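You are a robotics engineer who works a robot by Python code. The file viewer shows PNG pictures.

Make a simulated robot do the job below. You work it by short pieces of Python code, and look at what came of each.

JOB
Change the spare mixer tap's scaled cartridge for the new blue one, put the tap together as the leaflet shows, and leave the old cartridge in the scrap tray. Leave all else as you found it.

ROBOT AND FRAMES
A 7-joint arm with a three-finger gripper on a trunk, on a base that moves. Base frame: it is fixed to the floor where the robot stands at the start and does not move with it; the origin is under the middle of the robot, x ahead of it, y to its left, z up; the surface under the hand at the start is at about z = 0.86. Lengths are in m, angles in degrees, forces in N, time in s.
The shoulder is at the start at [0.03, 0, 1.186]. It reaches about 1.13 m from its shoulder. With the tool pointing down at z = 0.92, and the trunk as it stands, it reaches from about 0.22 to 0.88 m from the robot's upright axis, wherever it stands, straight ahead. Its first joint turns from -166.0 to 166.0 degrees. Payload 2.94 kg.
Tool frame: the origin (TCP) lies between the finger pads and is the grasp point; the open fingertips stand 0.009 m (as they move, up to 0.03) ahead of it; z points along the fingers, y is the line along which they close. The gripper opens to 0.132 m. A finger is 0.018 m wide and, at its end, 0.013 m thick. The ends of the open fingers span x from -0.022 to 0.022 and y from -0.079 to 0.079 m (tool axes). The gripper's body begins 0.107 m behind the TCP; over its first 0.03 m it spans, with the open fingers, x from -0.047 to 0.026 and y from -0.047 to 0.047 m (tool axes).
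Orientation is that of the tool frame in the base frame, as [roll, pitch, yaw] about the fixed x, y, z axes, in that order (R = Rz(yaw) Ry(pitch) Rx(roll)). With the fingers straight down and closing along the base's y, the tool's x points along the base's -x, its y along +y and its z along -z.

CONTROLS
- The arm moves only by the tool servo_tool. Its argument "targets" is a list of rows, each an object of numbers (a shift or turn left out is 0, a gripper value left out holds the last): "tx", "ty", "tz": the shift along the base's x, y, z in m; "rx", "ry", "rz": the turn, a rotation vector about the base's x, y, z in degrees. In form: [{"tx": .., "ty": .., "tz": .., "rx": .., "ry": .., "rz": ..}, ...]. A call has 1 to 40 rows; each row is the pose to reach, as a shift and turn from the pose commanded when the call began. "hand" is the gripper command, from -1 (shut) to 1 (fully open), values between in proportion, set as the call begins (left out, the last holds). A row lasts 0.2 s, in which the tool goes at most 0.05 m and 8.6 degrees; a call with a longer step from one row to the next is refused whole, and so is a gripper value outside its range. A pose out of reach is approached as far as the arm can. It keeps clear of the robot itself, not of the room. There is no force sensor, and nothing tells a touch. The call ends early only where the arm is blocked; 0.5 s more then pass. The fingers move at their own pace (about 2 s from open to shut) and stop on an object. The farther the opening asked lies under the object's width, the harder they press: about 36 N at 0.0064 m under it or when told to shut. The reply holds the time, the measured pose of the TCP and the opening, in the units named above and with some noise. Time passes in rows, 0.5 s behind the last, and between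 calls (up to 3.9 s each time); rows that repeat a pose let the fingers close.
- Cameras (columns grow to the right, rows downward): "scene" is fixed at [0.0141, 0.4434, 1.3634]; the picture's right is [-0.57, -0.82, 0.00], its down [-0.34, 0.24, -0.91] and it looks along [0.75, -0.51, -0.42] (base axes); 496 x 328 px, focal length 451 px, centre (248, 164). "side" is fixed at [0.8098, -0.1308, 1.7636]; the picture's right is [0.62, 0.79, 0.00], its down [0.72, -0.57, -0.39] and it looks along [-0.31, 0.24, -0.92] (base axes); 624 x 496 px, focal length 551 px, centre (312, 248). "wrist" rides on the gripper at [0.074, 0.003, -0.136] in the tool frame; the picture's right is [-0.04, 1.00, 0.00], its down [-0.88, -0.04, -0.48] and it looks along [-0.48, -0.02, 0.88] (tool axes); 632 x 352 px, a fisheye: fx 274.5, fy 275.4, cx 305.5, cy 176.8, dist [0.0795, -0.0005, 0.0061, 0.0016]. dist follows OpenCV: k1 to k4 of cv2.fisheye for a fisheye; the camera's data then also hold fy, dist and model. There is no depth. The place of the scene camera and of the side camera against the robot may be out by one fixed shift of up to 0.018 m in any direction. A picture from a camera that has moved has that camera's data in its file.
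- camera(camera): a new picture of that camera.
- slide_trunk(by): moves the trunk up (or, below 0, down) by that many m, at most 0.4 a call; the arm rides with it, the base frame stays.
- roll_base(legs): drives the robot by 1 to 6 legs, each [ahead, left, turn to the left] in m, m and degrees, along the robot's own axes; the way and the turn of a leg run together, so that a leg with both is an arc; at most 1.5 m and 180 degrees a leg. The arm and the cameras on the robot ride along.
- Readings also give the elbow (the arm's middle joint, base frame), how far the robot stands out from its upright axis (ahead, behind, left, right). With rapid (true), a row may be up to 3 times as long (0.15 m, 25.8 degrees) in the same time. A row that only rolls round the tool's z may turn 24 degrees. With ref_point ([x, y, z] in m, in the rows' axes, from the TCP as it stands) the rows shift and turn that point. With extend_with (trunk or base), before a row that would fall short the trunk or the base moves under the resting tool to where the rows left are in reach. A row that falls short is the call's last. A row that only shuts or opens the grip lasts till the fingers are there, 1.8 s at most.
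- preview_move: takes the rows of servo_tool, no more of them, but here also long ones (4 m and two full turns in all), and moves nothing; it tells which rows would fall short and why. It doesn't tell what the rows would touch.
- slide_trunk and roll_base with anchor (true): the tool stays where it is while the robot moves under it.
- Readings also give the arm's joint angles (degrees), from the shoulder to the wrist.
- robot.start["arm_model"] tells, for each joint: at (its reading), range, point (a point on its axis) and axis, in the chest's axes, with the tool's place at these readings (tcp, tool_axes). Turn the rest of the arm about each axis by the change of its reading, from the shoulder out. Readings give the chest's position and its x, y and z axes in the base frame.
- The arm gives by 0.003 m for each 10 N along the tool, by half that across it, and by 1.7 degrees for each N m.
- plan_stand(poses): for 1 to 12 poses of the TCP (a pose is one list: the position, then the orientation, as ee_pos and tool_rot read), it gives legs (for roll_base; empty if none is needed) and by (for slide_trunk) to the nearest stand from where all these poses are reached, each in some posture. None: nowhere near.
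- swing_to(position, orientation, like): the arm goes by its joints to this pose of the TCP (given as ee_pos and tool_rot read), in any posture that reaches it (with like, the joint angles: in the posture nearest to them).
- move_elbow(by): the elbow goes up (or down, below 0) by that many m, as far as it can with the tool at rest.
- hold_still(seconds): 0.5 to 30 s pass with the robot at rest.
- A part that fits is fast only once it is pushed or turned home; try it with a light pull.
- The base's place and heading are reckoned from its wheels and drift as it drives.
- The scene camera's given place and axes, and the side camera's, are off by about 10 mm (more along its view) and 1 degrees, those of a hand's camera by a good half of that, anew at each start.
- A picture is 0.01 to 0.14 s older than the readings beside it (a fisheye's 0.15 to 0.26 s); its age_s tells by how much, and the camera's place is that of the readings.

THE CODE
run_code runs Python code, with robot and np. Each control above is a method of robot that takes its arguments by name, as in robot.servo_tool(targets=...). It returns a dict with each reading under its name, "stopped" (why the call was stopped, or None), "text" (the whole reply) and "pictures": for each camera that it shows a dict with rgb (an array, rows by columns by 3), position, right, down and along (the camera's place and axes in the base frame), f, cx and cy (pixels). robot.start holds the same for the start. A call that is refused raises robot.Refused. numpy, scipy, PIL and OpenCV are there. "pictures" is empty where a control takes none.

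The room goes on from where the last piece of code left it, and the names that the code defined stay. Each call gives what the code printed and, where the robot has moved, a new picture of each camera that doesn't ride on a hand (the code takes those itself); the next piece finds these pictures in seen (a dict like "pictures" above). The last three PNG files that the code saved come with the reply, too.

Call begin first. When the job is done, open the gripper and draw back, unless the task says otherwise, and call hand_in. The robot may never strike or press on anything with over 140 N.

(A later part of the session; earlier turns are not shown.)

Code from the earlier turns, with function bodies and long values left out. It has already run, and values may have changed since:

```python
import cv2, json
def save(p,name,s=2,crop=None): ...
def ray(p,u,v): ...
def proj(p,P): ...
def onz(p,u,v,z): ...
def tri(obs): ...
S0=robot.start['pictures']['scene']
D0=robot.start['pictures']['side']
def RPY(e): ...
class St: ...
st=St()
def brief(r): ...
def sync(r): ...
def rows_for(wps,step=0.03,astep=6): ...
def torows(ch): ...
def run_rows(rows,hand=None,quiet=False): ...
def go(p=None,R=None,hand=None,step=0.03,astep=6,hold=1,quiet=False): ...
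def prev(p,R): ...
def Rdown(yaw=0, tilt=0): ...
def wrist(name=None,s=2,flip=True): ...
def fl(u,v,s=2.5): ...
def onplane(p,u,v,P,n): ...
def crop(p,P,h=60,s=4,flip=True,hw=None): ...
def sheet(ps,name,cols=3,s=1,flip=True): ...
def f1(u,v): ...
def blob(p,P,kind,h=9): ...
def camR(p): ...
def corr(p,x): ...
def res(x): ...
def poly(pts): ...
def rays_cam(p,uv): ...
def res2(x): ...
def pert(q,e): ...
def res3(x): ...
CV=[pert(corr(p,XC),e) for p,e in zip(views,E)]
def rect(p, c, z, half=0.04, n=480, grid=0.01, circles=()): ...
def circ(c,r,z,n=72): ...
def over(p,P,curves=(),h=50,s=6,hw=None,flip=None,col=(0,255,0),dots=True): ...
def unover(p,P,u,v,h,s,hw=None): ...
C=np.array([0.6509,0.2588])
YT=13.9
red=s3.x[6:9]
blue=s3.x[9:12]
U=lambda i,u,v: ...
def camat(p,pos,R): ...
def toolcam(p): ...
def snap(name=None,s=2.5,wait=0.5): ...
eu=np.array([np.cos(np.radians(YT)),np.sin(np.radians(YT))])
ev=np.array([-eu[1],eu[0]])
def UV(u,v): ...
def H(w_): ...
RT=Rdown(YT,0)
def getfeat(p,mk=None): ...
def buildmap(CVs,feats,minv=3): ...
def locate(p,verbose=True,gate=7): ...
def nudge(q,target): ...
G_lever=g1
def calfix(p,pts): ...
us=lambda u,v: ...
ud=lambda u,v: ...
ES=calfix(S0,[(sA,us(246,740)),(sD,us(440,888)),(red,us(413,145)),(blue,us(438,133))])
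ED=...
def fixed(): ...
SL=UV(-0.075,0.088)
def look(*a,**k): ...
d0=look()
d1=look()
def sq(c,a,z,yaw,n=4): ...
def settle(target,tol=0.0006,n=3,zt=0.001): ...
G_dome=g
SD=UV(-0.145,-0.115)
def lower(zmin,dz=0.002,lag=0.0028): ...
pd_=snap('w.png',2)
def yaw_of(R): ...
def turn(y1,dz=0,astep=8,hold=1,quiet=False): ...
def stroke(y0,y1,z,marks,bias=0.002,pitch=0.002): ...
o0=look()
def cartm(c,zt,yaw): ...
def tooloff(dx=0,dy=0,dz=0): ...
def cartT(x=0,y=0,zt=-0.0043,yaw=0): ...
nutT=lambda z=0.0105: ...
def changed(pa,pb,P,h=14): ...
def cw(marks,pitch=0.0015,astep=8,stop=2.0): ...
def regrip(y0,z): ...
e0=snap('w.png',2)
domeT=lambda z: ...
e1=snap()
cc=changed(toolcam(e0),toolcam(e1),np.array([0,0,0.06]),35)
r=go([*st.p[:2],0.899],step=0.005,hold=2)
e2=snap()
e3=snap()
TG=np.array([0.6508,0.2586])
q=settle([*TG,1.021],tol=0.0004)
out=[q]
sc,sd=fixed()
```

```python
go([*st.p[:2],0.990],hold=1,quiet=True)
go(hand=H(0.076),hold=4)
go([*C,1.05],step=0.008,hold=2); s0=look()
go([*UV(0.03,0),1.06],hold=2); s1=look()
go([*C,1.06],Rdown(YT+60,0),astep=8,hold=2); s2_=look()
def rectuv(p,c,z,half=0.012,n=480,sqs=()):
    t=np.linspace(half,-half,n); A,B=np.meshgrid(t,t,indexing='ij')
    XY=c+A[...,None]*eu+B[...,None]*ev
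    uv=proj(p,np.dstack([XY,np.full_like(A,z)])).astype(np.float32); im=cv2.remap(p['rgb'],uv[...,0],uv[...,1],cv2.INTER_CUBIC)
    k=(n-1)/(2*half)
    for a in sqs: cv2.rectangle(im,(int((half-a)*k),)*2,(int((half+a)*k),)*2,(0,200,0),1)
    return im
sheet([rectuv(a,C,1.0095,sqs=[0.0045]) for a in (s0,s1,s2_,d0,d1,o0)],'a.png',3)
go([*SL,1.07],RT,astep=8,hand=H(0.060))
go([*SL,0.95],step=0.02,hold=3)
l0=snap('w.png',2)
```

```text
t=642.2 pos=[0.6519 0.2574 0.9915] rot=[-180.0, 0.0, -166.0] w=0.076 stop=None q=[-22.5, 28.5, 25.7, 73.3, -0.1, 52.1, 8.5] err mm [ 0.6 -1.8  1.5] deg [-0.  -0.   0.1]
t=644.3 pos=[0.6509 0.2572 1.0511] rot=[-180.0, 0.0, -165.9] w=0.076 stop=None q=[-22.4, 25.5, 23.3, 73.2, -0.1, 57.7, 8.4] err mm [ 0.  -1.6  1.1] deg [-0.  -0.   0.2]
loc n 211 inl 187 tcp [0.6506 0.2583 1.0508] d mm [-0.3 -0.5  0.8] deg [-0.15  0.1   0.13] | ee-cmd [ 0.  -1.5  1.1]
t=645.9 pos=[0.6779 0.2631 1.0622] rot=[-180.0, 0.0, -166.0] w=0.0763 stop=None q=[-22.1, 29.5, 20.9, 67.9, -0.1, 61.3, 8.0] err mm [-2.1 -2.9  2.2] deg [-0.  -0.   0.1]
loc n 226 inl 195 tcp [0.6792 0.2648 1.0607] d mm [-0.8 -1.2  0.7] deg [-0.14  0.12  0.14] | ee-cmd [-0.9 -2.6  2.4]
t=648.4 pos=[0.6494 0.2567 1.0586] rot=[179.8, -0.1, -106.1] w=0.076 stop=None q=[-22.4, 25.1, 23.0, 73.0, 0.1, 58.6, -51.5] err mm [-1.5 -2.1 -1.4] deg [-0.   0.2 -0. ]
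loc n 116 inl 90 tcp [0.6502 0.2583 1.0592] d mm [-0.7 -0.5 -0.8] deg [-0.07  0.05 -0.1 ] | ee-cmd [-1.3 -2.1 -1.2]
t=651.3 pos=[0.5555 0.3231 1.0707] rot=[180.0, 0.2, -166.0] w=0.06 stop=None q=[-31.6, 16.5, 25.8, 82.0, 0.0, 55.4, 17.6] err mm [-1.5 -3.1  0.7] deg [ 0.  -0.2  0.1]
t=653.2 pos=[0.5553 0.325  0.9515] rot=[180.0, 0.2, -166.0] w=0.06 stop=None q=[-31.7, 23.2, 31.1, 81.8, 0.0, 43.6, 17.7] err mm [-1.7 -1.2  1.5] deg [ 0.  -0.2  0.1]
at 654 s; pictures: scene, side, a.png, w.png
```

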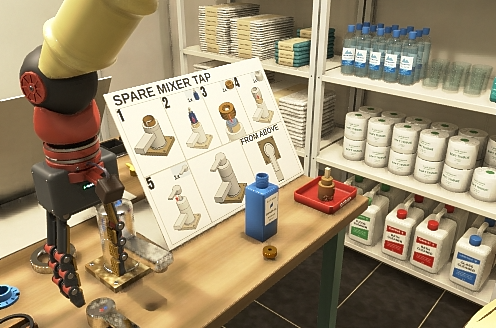

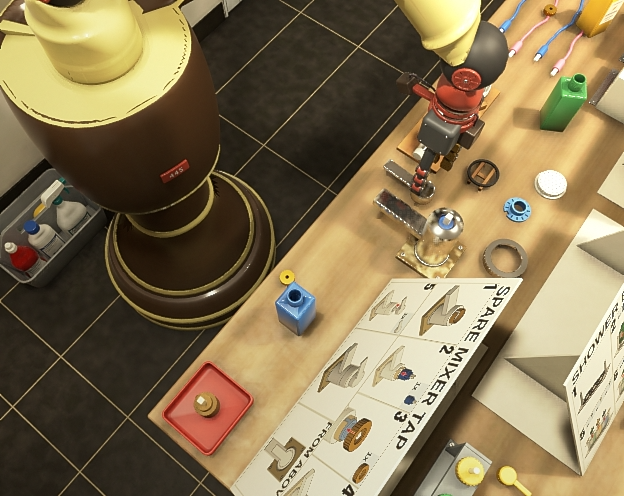

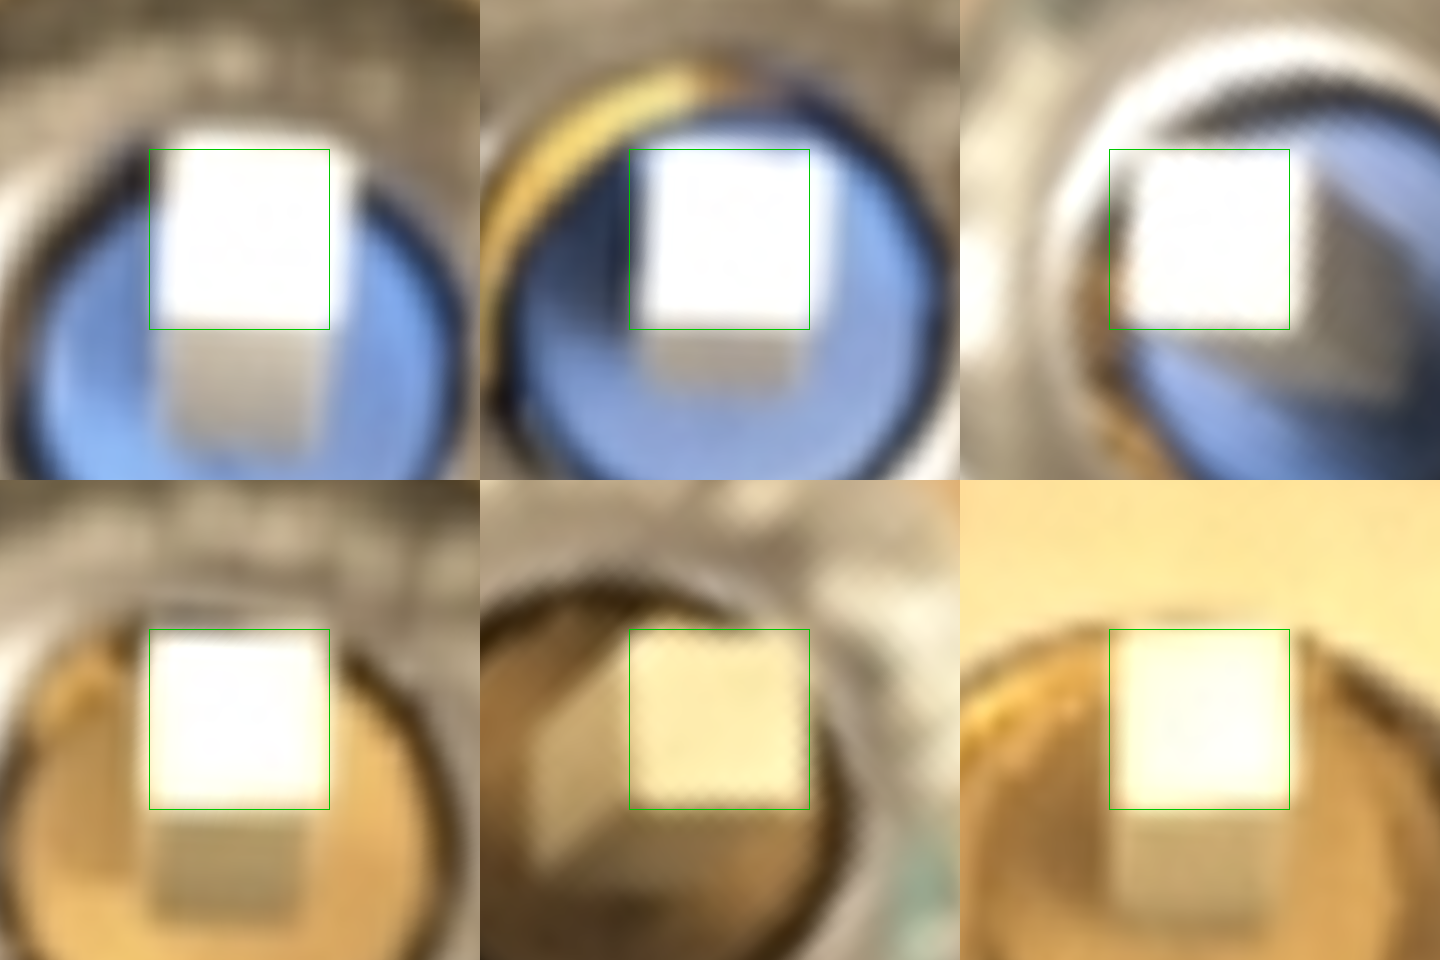

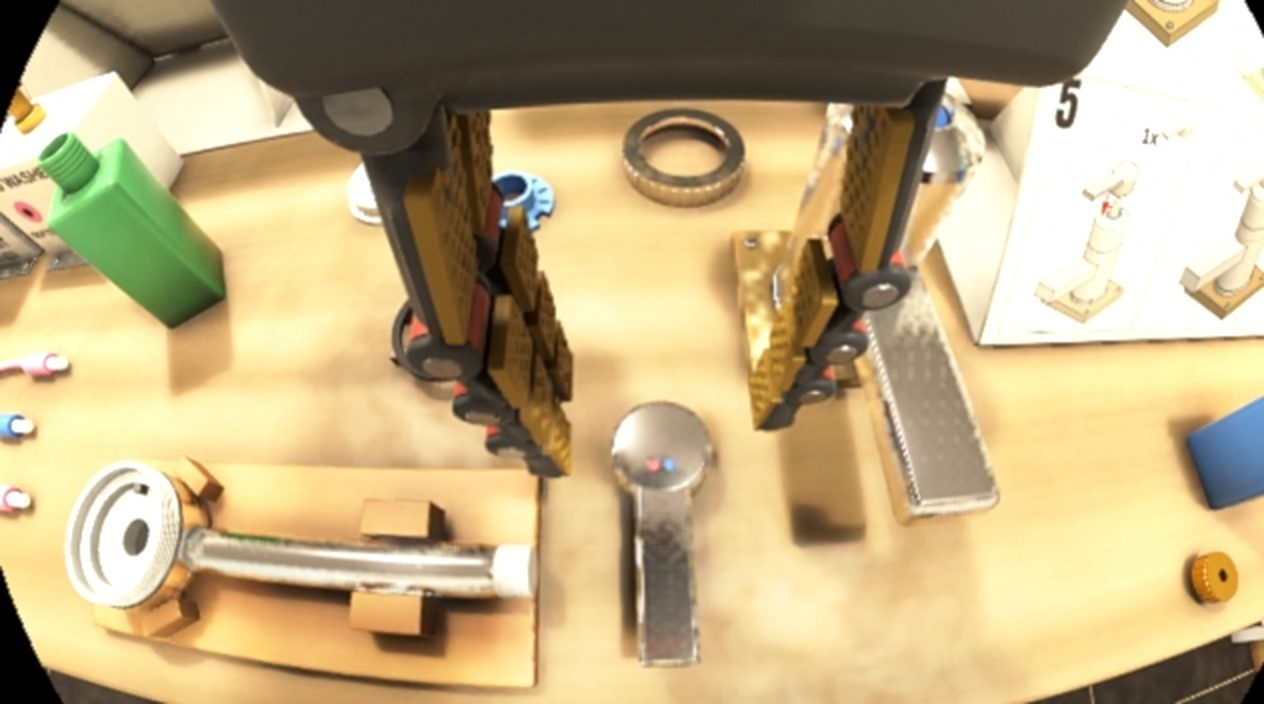

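```python
def dots(p,z):
    t=toolcam(p); o=[]
    for k,y in (('red',0.003),('blue',-0.003)):
        b=blob(t,[0.007,y,z],k,7); o.append(onz(t,*b,z) if b else np.full(3,np.nan))
    return np.array(o)
print(dots(G_lever,0.0105))
zz=st.p[2]-0.8845; dl=dots(snap(),zz); print(dl); d=dl.mean(0)-dots(G_lever,0.0105).mean(0); print(d)
assert np.linalg.norm(d[:2])<0.004
go(st.p+tooloff(d[0],d[1]),hold=0,quiet=True)
go([*st.p[:2],0.92],step=0.006,hold=2)
dl=dots(snap(),st.p[2]-0.8845); d=dl.mean(0)-dots(G_lever,0.0105).mean(0); print(d); assert np.linalg.norm(d[:2])<0.004
r=go([*st.p[:2],0.895],step=0.005,hold=2); assert r['ee_pos'][2]<0.899
l1=snap(); print(dots(l1,0.0105))
sheet([over(toolcam(x),[0.025,0,0.012],[circ([0,0],0.0205,0.0105,36)],100,4,hw=70) for x in (l1,G_lever)],'a.png',2)
```

```text
[[ 0.0082  0.0033  0.0105]
 [ 0.0082 -0.0025  0.0105]]
[[ 0.0079  0.003   0.0655]
 [ 0.0081 -0.003   0.0655]]
[-0.0002 -0.0004  0.055 ]
t=656.2 pos=[0.5569 0.3244 0.9214] rot=[180.0, 0.2, -166.0] w=0.06 stop=None q=[-31.6, 25.5, 32.1, 81.0, 0.0, 41.1, 17.6] err mm [-0.3 -1.4  1.4] deg [ 0.  -0.2  0.1]
[0.0013 0.0005 0.025 ]
t=658.3 pos=[0.5582 0.3249 0.8957] rot=[180.0, 0.2, -166.0] w=0.06 stop=None q=[-31.6, 27.6, 33.0, 80.1, 0.0, 38.9, 17.5] err mm [ 1.  -0.9  0.7] deg [ 0.  -0.2  0.1]
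[[ 0.0096  0.0037  0.0105]
 [ 0.0097 -0.0021  0.0105]]
at 659 s; pictures: scene, side, a.png
```

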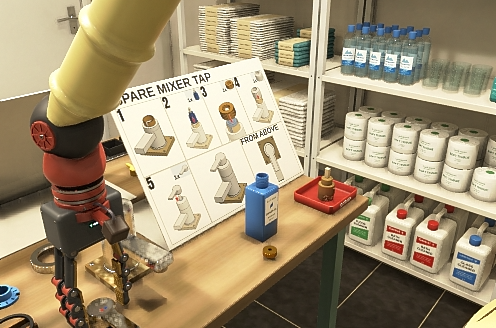

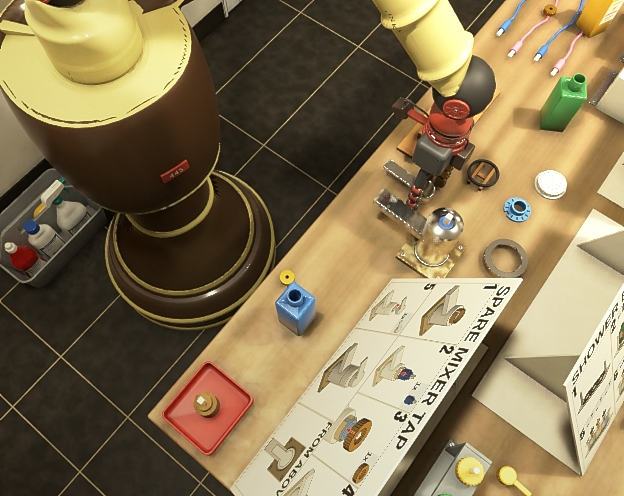

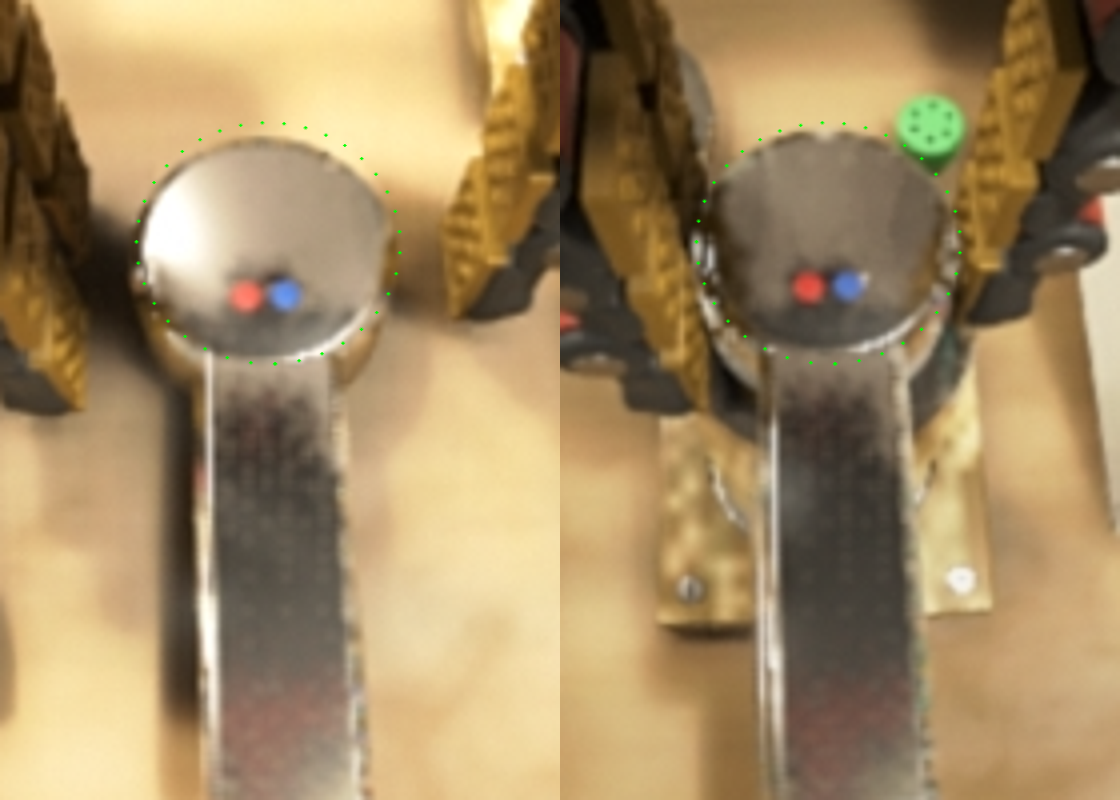

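```python
go(st.p+tooloff(0.0012,0.0004),hold=2,quiet=True)
print(dots(snap(),0.0105))
go(hand=H(0.030),hold=6)
l2=snap(); print(l2['w'],dots(l2,0.0105))
go([*st.p[:2],0.93],step=0.008,hold=0); go([*st.p[:2],1.075],step=0.02,hold=0)
RL=Rdown(YT-2.5,0); STEM=UV(0.0002,-0.0007)
go([*STEM,1.075],RL,hold=2)
q=look(); print(dots(q,0.0105)); sc,sd=fixed()
sheet([over(toolcam(x),[0.025,0,0.012],[circ([0,0],0.0205,0.0105,36)],100,4,hw=70) for x in (q,G_lever)]+[over(sc,[*C,1.02],[sq(STEM,0.0045,1.0095,YT-3)],50,8,hw=35)],'a.png',3)
```

```text
[[ 0.008   0.0036  0.0105]
 [ 0.0081 -0.0023  0.0105]]
t=662.5 pos=[0.5564 0.3246 0.8951] rot=[-179.9, 0.1, -166.0] w=0.0407 stop=None q=[-31.6, 27.5, 33.1, 80.2, 0.0, 38.9, 17.7] err mm [ 0.4 -1.3  0.1] deg [-0.1 -0.1  0.1]
0.0407 [[ 0.0078  0.0032  0.0105]
 [ 0.0078 -0.0026  0.0105]]
t=664.5 pos=[0.5565 0.3255 0.9302] rot=[180.0, 0.1, -166.0] w=0.0407 stop=None q=[-31.7, 24.8, 31.8, 81.2, 0.0, 41.9, 17.7] err mm [ 0.5 -0.4  0.2] deg [ 0.  -0.1  0.1]
t=666.5 pos=[0.5567 0.3255 1.0752] rot=[180.0, 0.1, -166.0] w=0.0407 stop=None q=[-31.7, 16.6, 25.5, 81.6, 0.0, 56.1, 17.7] err mm [ 0.7 -0.4  0.2] deg [ 0.  -0.1  0.1]
t=668.2 pos=[0.6512 0.2583 1.0747] rot=[-179.9, -0.2, -168.4] w=0.0407 stop=None q=[-22.5, 24.7, 22.3, 72.4, 0.0, 60.4, 10.9] err mm [-0.1  0.1 -0.3] deg [-0.1  0.2  0.2]
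loc n 257 inl 235 tcp [0.6509 0.259  1.0747] d mm [-0.4  0.9 -0.3] deg [-0.12  0.26  0.16] | ee-cmd [-0.4  0.2 -0.1]
[[ 0.0078  0.0033  0.0105]
 [ 0.0078 -0.0026  0.0105]]
at 669 s; pictures: scene, side, a.png
```

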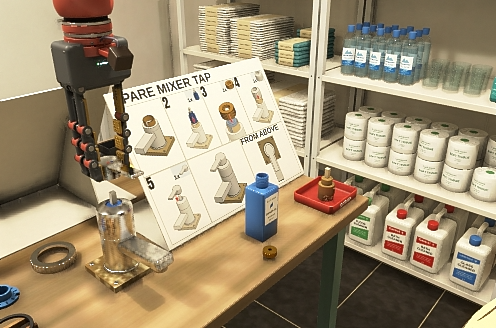

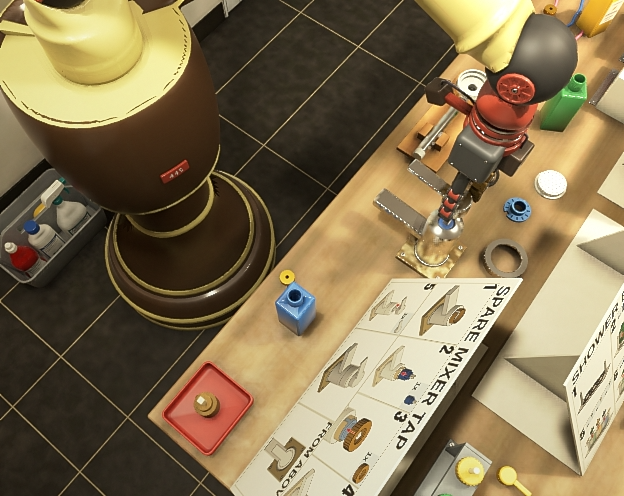

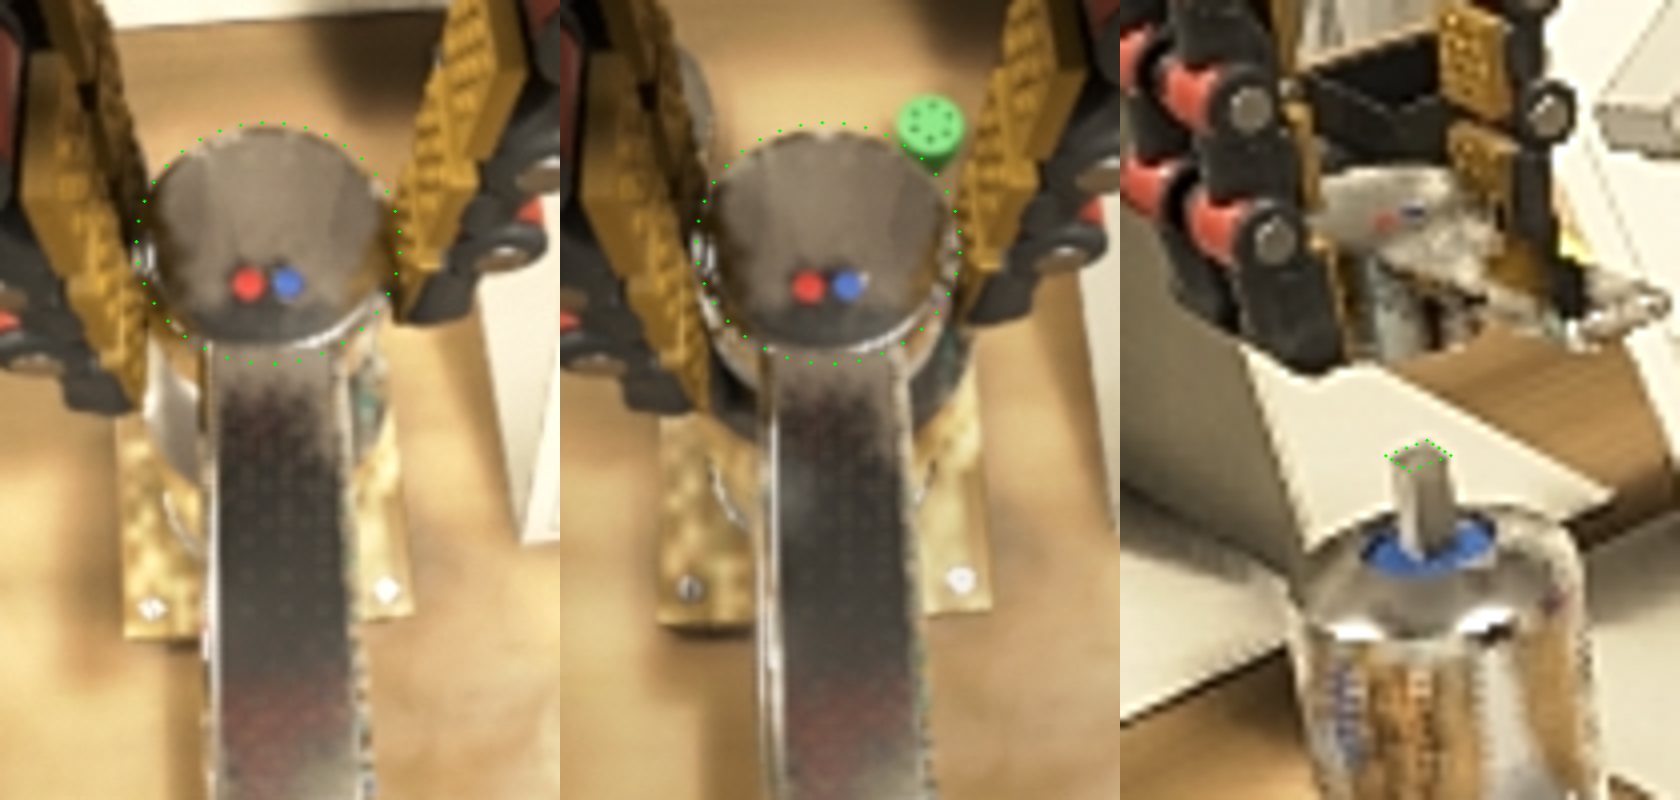

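```python
TG=G_lever['tp'][:2]+(STEM-C)-0.0002*eu; print(TG)
go([*st.p[:2],1.049],step=0.005,hold=2)
q=settle([*TG,1.047],tol=0.00035,n=4)
out=[q]
for i in range(9):
    go([*st.p[:2],st.p[2]-0.0025],step=0.00125,hold=1,quiet=True); a=look(); out.append(a)
    if a['tp'][2]-st.p[2]>0.003: print('resists'); break
print(dots(a,0.0105)); sc,sd=fixed()
sheet([over(toolcam(x),[0.0,0,0.02],[],60,5) for x in (a,G_lever)]+[over(sc,[*C,1.0],[],50,6)],'a.png',3)
```

```text
[0.6515 0.2578]
t=670.3 pos=[0.6505 0.2573 1.0507] rot=[-179.9, -0.2, -168.4] w=0.0407 stop=None q=[-22.4, 25.6, 23.4, 72.9, 0.0, 57.9, 10.9] err mm [-0.8 -0.9  1.7] deg [-0.1  0.2  0.2]
loc n 266 inl 226 tcp [0.6511 0.2587 1.05  ] d mm [-0.1  0.5  1. ] deg [-0.12  0.3   0.16] | ee-cmd [-0.6 -1.1  1.7]
loc n 245 inl 210 tcp [0.6521 0.2579 1.0468] d mm [0.4 0.6 0.8] deg [-0.12  0.23  0.17] | ee-cmd [ 0.9 -1.3  0.9]
loc n 253 inl 224 tcp [0.6521 0.2579 1.0468] d mm [1.1 0.6 0.6] deg [-0.13  0.26  0.16] | ee-cmd [ 1.5 -1.2  0.6]
loc n 219 inl 186 tcp [0.6511 0.2572 1.0472] d mm [ 0.7 -0.   0.8] deg [-0.12  0.2   0.18] | ee-cmd [ 2.3 -1.7  0.2]
loc n 253 inl 222 tcp [0.652  0.2575 1.047 ] d mm [ 1.1 -0.4  0.8] deg [-0.13  0.27  0.17] | ee-cmd [ 1.5 -1.4  0.5]
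loc n 251 inl 223 tcp [0.6511 0.2576 1.0443] d mm [ 0.2 -0.3  0.5] deg [-0.13  0.26  0.16] | ee-cmd [-0.2 -1.6  0.3]
loc n 247 inl 217 tcp [0.6519 0.258  1.0416] d mm [1.  0.1 0.4] deg [-0.13  0.31  0.16] | ee-cmd [ 1.3 -1.2  1.1]
loc n 247 inl 215 tcp [0.6515 0.2575 1.0386] d mm [ 0.7 -0.4 -0.1] deg [-0.11  0.27  0.16] | ee-cmd [ 2.  -1.8 -0.7]
loc n 229 inl 196 tcp [0.651  0.258  1.0361] d mm [ 0.2  0.2 -0.1] deg [-0.13  0.15  0.14] | ee-cmd [-0.1 -1.   0.8]
loc n 228 inl 206 tcp [0.6509 0.2581 1.0337] d mm [ 0.1  0.2 -0. ] deg [-0.12  0.09  0.14] | ee-cmd [-0.1 -0.5  0.8]
loc n 214 inl 181 tcp [0.6511 0.2577 1.0305] d mm [ 0.2 -0.2 -0.7] deg [-0.12  0.15  0.13] | ee-cmd [ 0.6 -1.6 -0.2]
loc n 233 inl 200 tcp [0.651  0.2574 1.0295] d mm [ 0.2 -0.5  0.8] deg [-0.07  0.22  0.15] | ee-cmd [ 0.7 -1.5  1.5]
loc n 209 inl 177 tcp [0.6511 0.2574 1.0272] d mm [ 0.3 -0.5  1. ] deg [-0.1   0.24  0.15] | ee-cmd [ 0.5 -2.5  0.2]
loc n 224 inl 190 tcp [0.6512 0.2582 1.0267] d mm [0.3 0.3 3. ] deg [-0.09  0.1   0.13] | ee-cmd [ 0.9 -1.3  2.9]
[[ 0.0079  0.0034  0.0105]
 [ 0.0079 -0.0026  0.0105]]
at 688 s; pictures: scene, side, a.png
```

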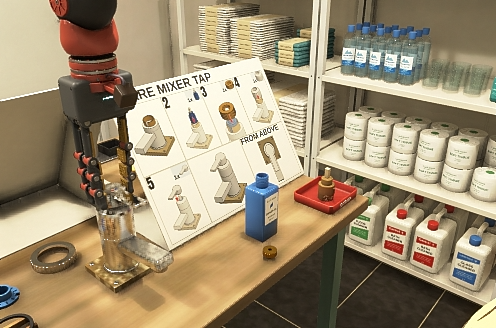

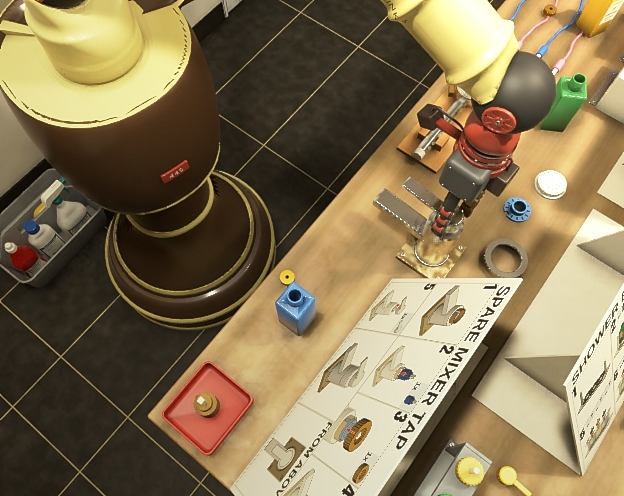

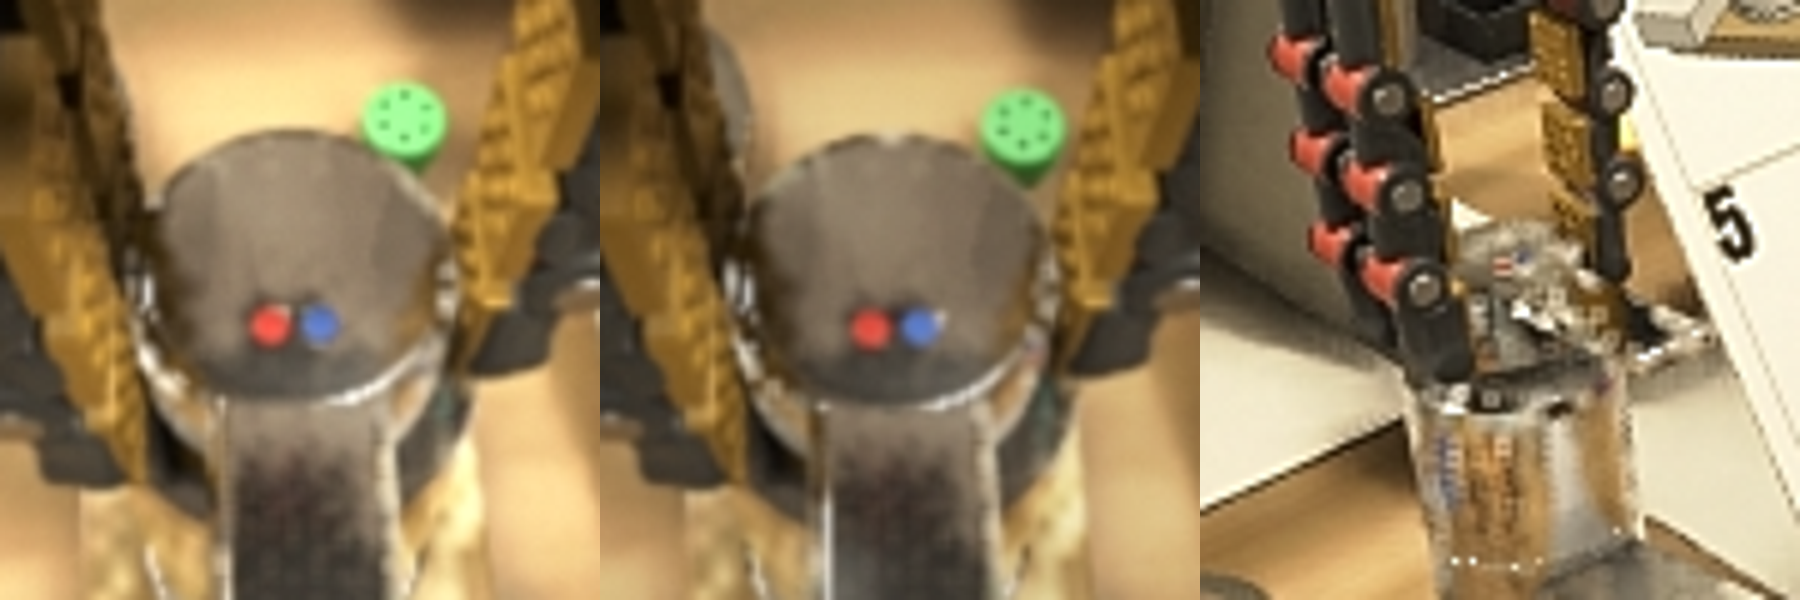

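```python
for z in (1.021,1.019):
    go([*st.p[:2],z],step=0.001,hold=2,quiet=True); a=look()
print(dots(a,0.0105))
go([*st.p[:2],1.026],step=0.002,hold=1,quiet=True); a=look()
go([*st.p[:2],1.0295],step=0.001,hold=3,quiet=True); a=look(); print(dots(a,0.0105))
go([*st.p[:2],1.026],step=0.002,hold=1,quiet=True); a=look()
```

```text
loc n 193 inl 166 tcp [0.6512 0.2583 1.0267] d mm [0.3 0.4 5.7] deg [-0.1   0.1   0.13] | ee-cmd [ 0.9 -1.3  5.5]
loc n 154 inl 130 tcp [0.651  0.2584 1.0267] d mm [0.2 0.6 7.7] deg [-0.08  0.07  0.13] | ee-cmd [ 0.9 -1.3  7.5]
[[ 0.0078  0.0034  0.0105]
 [ 0.0079 -0.0026  0.0105]]
loc n 228 inl 184 tcp [0.6512 0.2582 1.0267] d mm [0.3 0.4 0.7] deg [-0.05  0.15  0.13] | ee-cmd [ 1.  -1.3  0.6]
loc n 220 inl 183 tcp [0.6512 0.2584 1.027 ] d mm [ 0.4  0.5 -2.5] deg [-0.07  0.14  0.14] | ee-cmd [ 1.  -1.  -2.8]
[[ 0.0078  0.0034  0.0105]
 [ 0.0079 -0.0026  0.0105]]
loc n 213 inl 181 tcp [0.6512 0.2585 1.0269] d mm [0.4 0.6 0.9] deg [-0.08  0.14  0.14] | ee-cmd [ 1.  -1.   0.7]
at 695 s; pictures: scene, side
```

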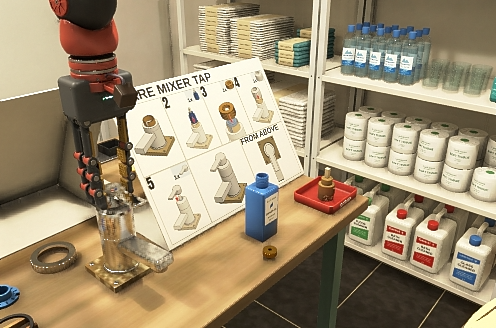

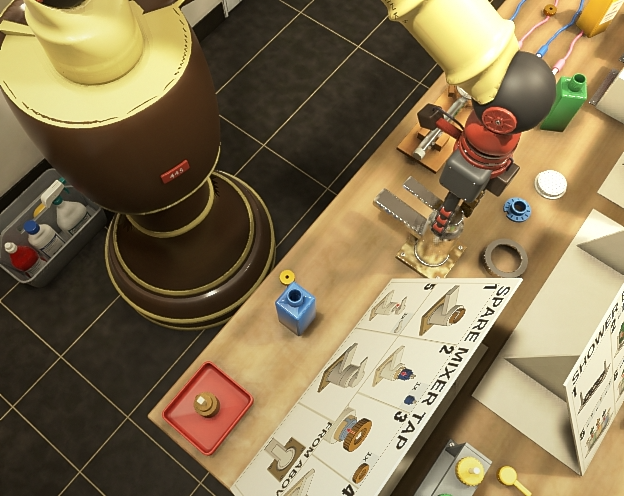

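```python
y=YT-2.5
for i in range(4):
    y+=0.6; go(R=Rdown(y,0),hold=2,quiet=True); a=look(); e=yaw_of(a['tR'])-y; print(round(y,1),round(e,2))
    if e<-0.35: y+=e; go(R=Rdown(y,0),hold=1,quiet=True); break
go([*st.p[:2],1.021],step=0.001,hold=2,quiet=True); a=look()
go([*st.p[:2],1.0302],step=0.0015,hold=3,quiet=True); a=look(); print(dots(a,0.0105))
go([*st.p[:2],1.022],step=0.0015,hold=2,quiet=True); a=look()
go([*st.p[:2],1.026],step=0.002,hold=1,quiet=True); a=look()
sheet([over(toolcam(x),[0.025,0,0.012],[],100,4,hw=70) for x in (a,G_lever)],'a.png',2)
```

```text
loc n 227 inl 195 tcp [0.6512 0.2585 1.0269] d mm [0.3 0.6 0.9] deg [-0.1   0.1  -0.42] | ee-cmd [ 1.  -1.   0.7]
12.0 -0.42
loc n 199 inl 176 tcp [0.6513 0.2585 1.0269] d mm [0.4 0.6 5.9] deg [-0.14  0.09 -0.04] | ee-cmd [ 0.9 -1.   5.7]
loc n 224 inl 194 tcp [0.6512 0.2585 1.0269] d mm [ 0.3  0.7 -3.3] deg [-0.16  0.05 -0.03] | ee-cmd [ 0.9 -1.  -3.4]
[[ 0.0078  0.0034  0.0105]
 [ 0.0078 -0.0026  0.0105]]
loc n 198 inl 167 tcp [0.6511 0.2585 1.0269] d mm [0.3 0.6 4.9] deg [-0.14  0.05 -0.01] | ee-cmd [ 0.9 -1.   4.7]
loc n 226 inl 192 tcp [0.6512 0.2585 1.0269] d mm [0.4 0.6 0.9] deg [-0.14  0.09 -0.02] | ee-cmd [ 0.9 -1.   0.8]
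at 705 s; pictures: scene, side, a.png
```

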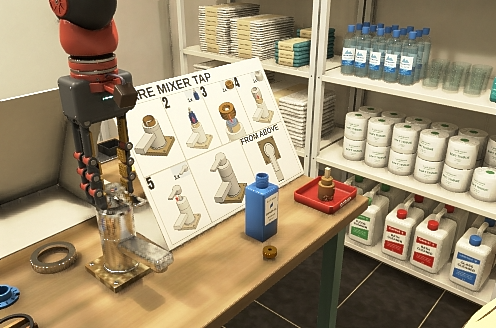

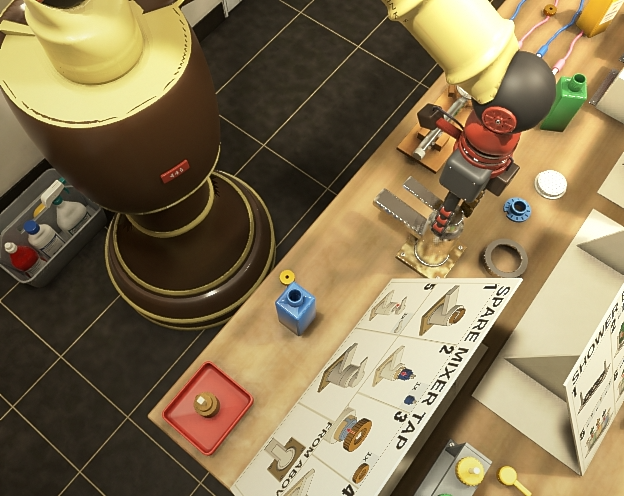

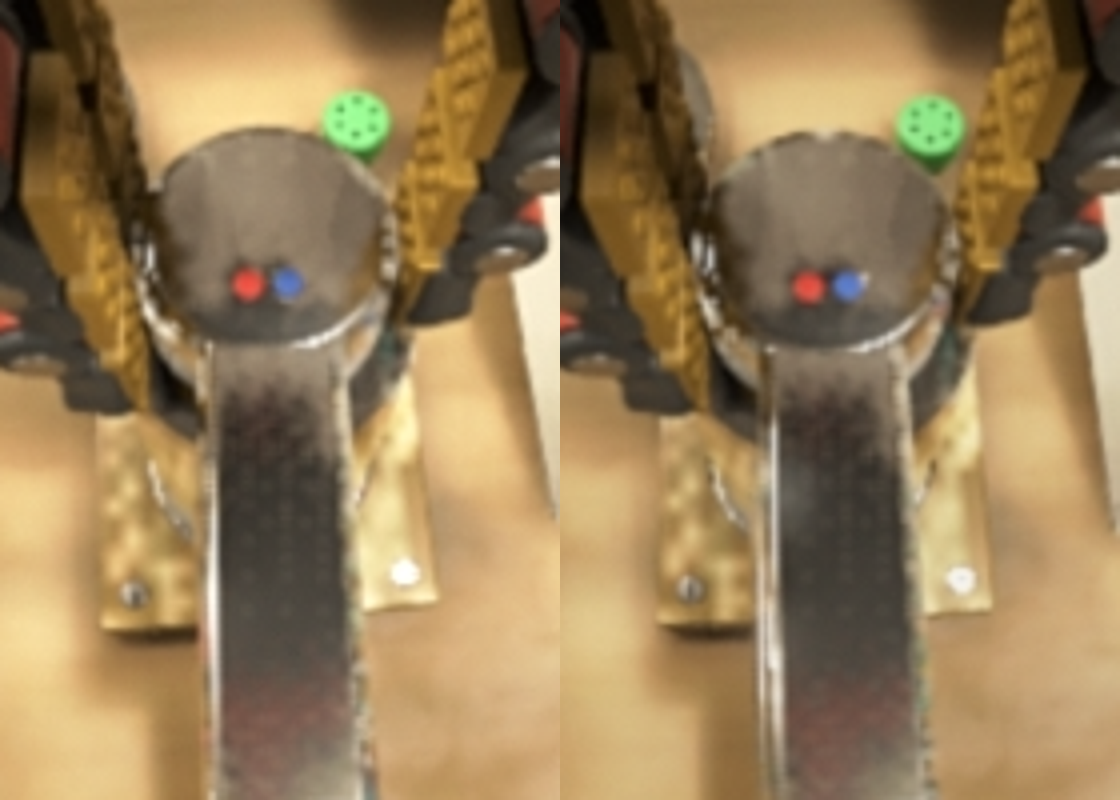

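```python
go(hand=H(0.070),hold=4)
go([*C,1.075],step=0.008,hold=1)
go([0.63,0.26,1.08],Rdown(16,0),hand=1,hold=5); f0=look()
go([0.60,0.28,1.10],Rdown(-45,15),astep=8,hold=2); f1_=look()
o=[]
for k,P in (('red',red),('blue',blue)):
    X=tri([(a,*blob(a,P,k,6)) for a in (f0,f1_)]); print(k,X,P)
go([0.55,0.10,1.16],Rdown(0,0),astep=8); go([0.50,-0.01,1.18],hold=3)
sc,sd=fixed(); f2=snap('w.png',2)
sheet([over(a,[*C,0.95],[],60,5) for a in (sc,pert(S0,ES),sd,pert(D0,ED))]+[rect(a,C-[0.04,0.01],1.012,0.08,600,0) for a in (f0,CV[0])],'a.png',2)
sheet([np.hstack([sd['rgb'],D0['rgb']])],'b.png',1,1.5)
```

```text
t=707.0 pos=[0.65   0.2567 1.0266] rot=[-180.0, -0.2, -168.4] w=0.0701 stop=None q=[-22.4, 26.6, 24.5, 73.1, -0.1, 55.5, 10.9] err mm [-0.8 -1.2  0.6] deg [-0.   0.2  0. ]
t=709.1 pos=[0.6529 0.2585 1.0764] rot=[-180.0, -0.2, -168.4] w=0.0701 stop=None q=[-22.5, 24.7, 22.2, 72.2, -0.1, 60.5, 11.0] err mm [ 2.  -0.3  1.4] deg [-0.   0.2  0. ]
t=710.5 pos=[0.6303 0.2585 1.0813] rot=[180.0, 0.3, -163.9] w=0.1324 stop=None q=[-23.2, 21.3, 23.4, 75.8, 0.0, 58.9, 7.1] err mm [ 0.3 -1.5  1.3] deg [ 0.1 -0.3  0.1]
loc n 242 inl 213 tcp [0.6299 0.2597 1.0813] d mm [-0.1 -0.3  1.3] deg [ 0.05 -0.15  0.07] | ee-cmd [ 0.2 -1.6  1.6]
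t=713.1 pos=[0.6011 0.2769 1.0995] rot=[-179.8, 15.3, 135.0] w=0.1324 stop=None q=[-32.2, 14.6, 26.8, 80.5, -18.2, 55.7, 87.2] err mm [ 1.1 -3.1 -0.5] deg [-0.3 -0.1 -0.1]
loc n 129 inl 110 tcp [0.6005 0.2787 1.1004] d mm [ 0.5 -1.3  0.4] deg [-0.21 -0.02  0.18] | ee-cmd [ 1.  -2.8 -0.3]
red (array([0.6428, 0.2601, 1.0168]), [0.0, 0.0]) [0.6425 0.2598 1.017 ]
blue (array([0.6439, 0.2543, 1.0172]), [0.0, 0.0]) [0.644  0.2539 1.0171]
t=715.7 pos=[0.55   0.1016 1.1602] rot=[179.7, 0.0, -179.9] w=0.1324 stop=None q=[-10.9, 1.5, 24.8, 92.6, 0.4, 60.8, 10.6] err mm [0.  1.6 0.2] deg [0.3 0.  0.1]
t=717.3 pos=[ 0.4991 -0.0112  1.1794] rot=[179.7, 0.0, 180.0] w=0.1324 stop=None q=[1.8, -7.1, 25.1, 100.4, 0.4, 61.4, -2.0] err mm [-0.9 -1.2 -0.6] deg [ 0.3 -0.  -0. ]
at 718 s; pictures: scene, side, w.png, a.png, b.png
```

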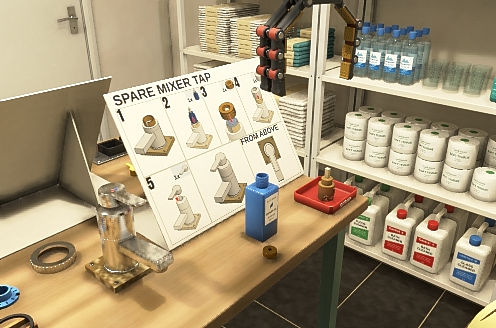

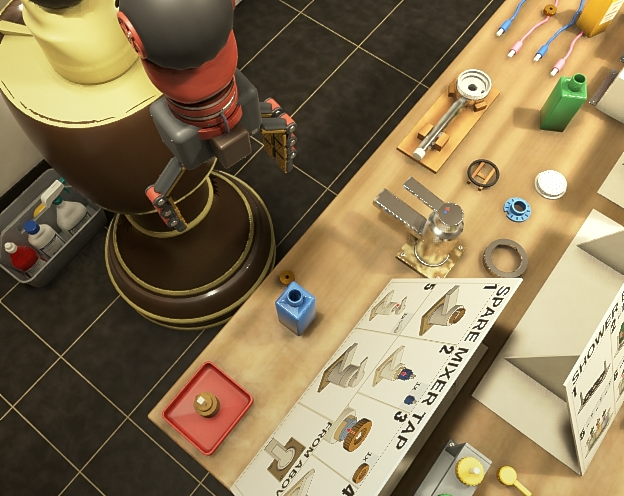

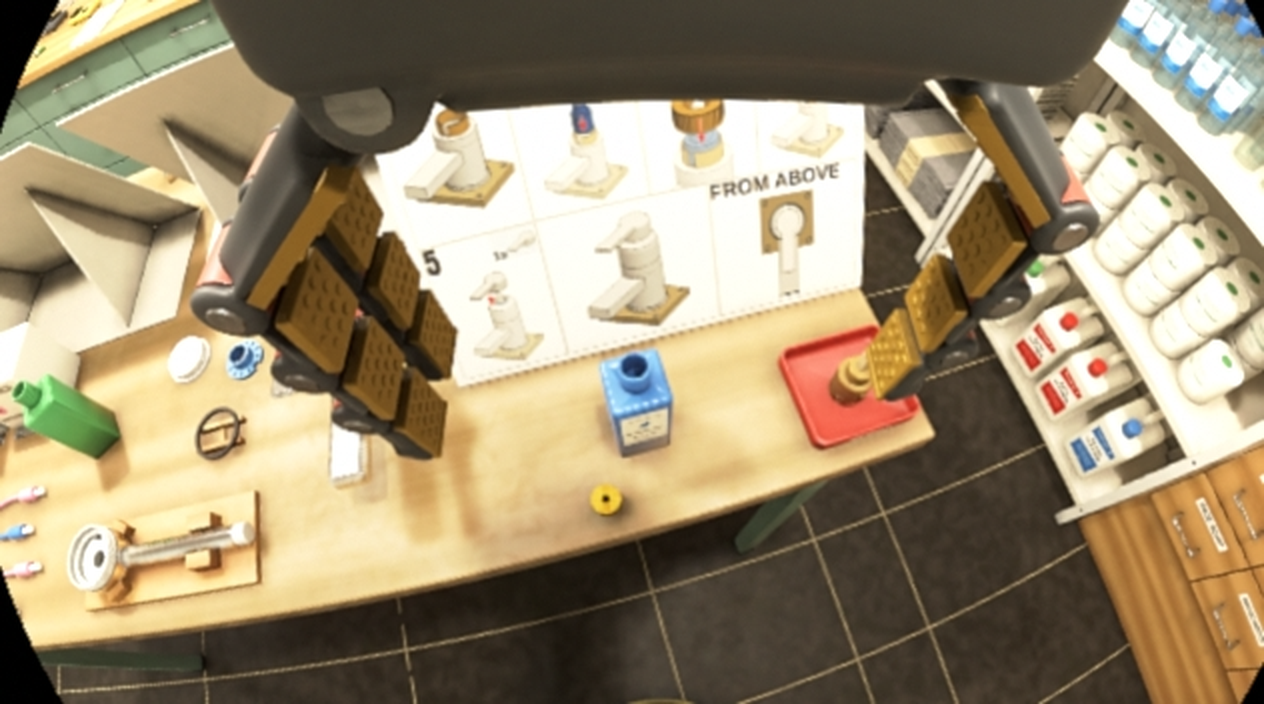

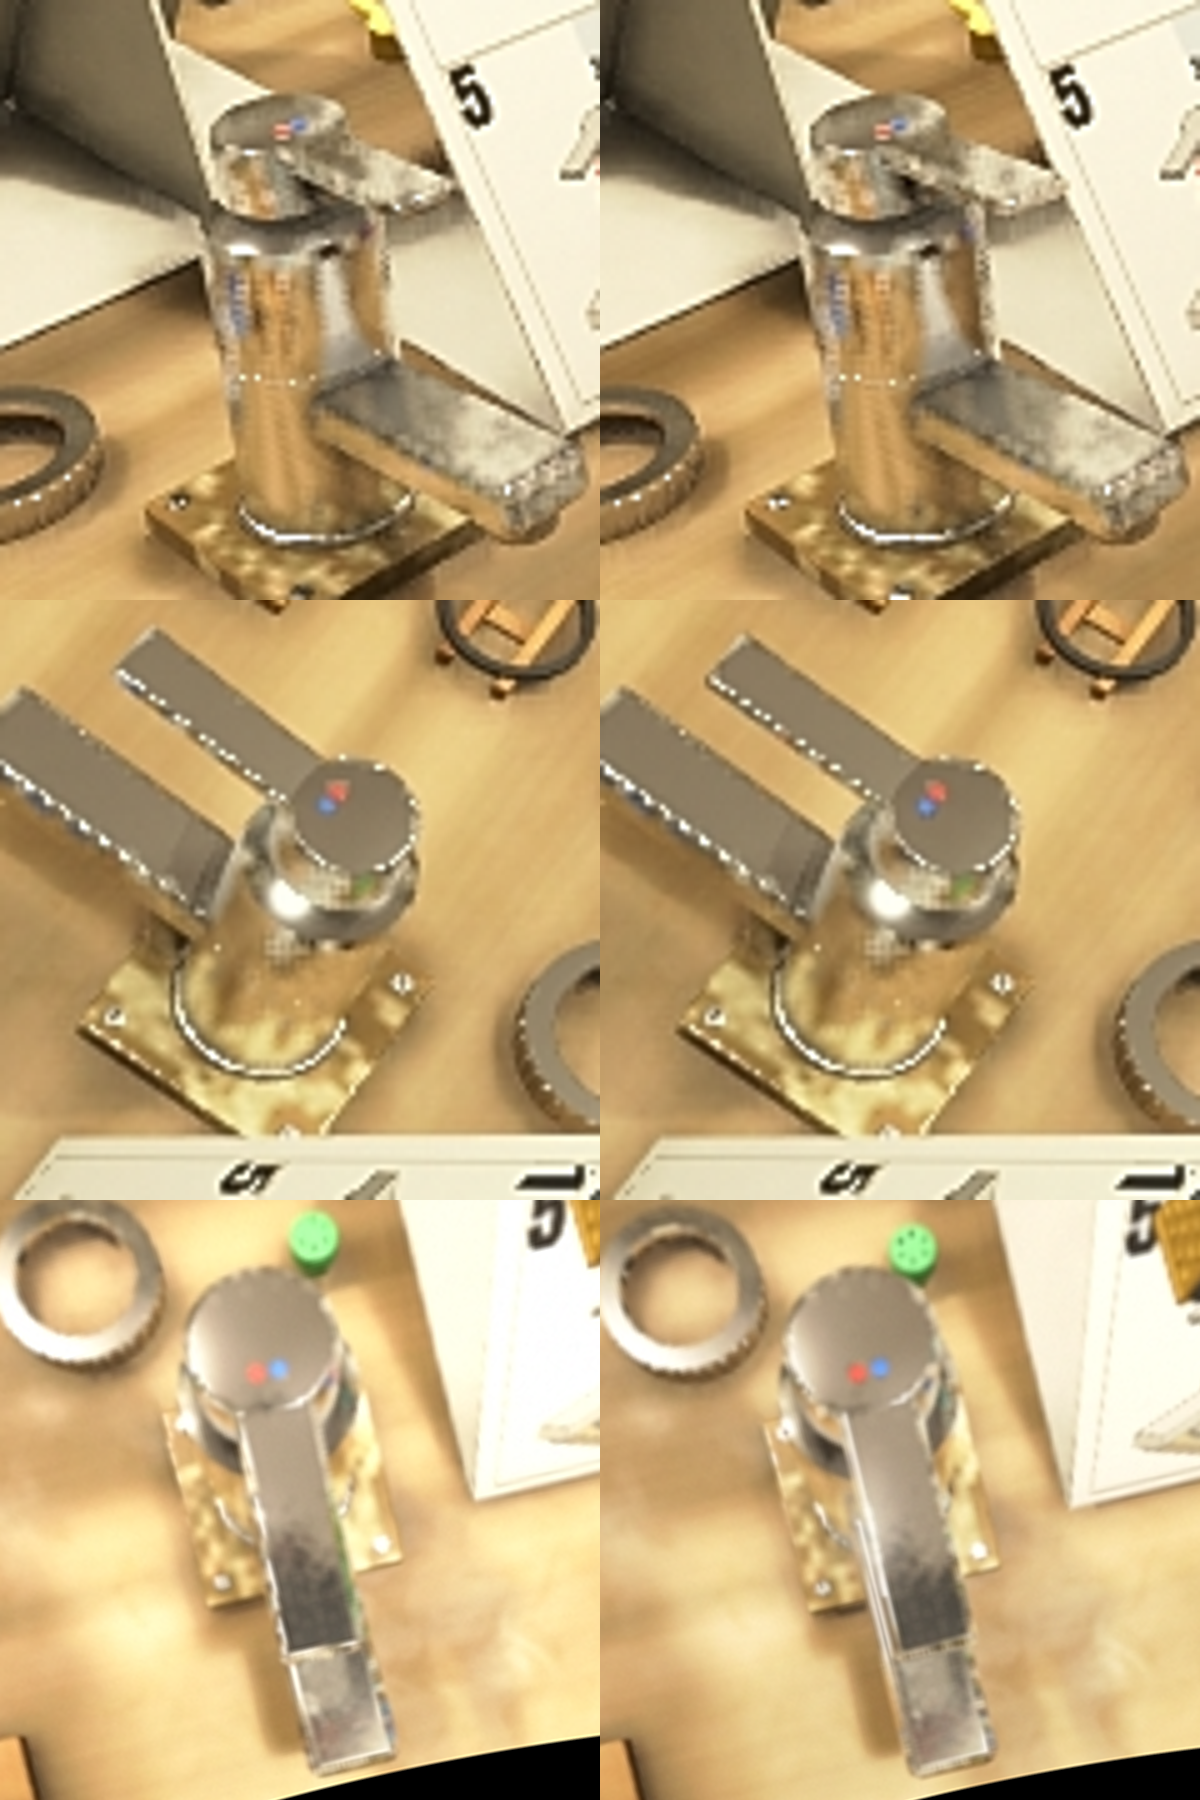

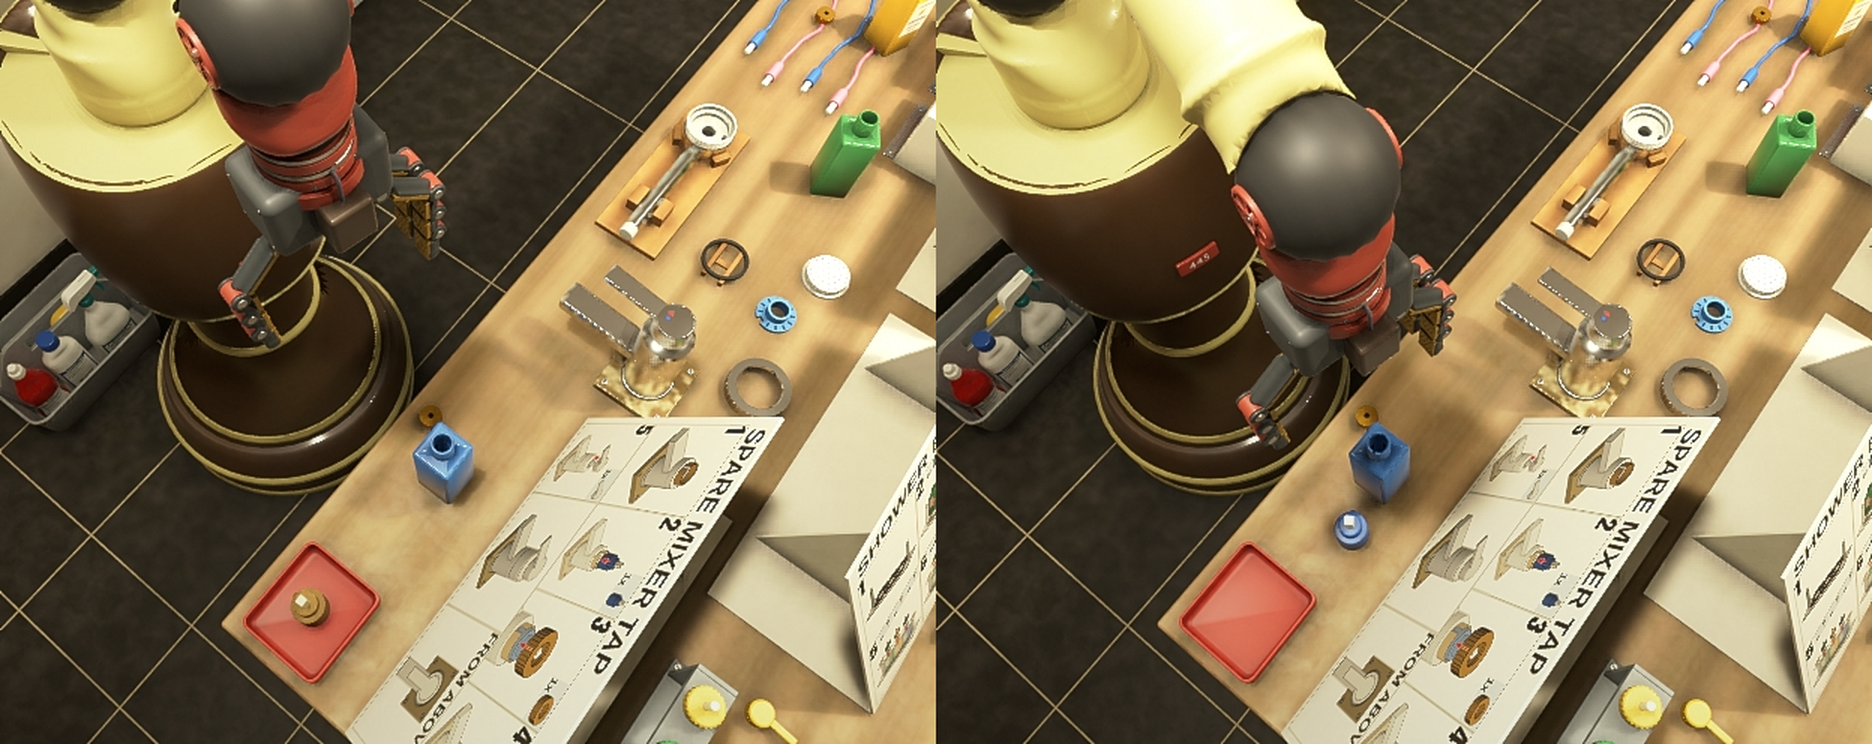

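Request:
hand_in()

```text
Handed in.
```

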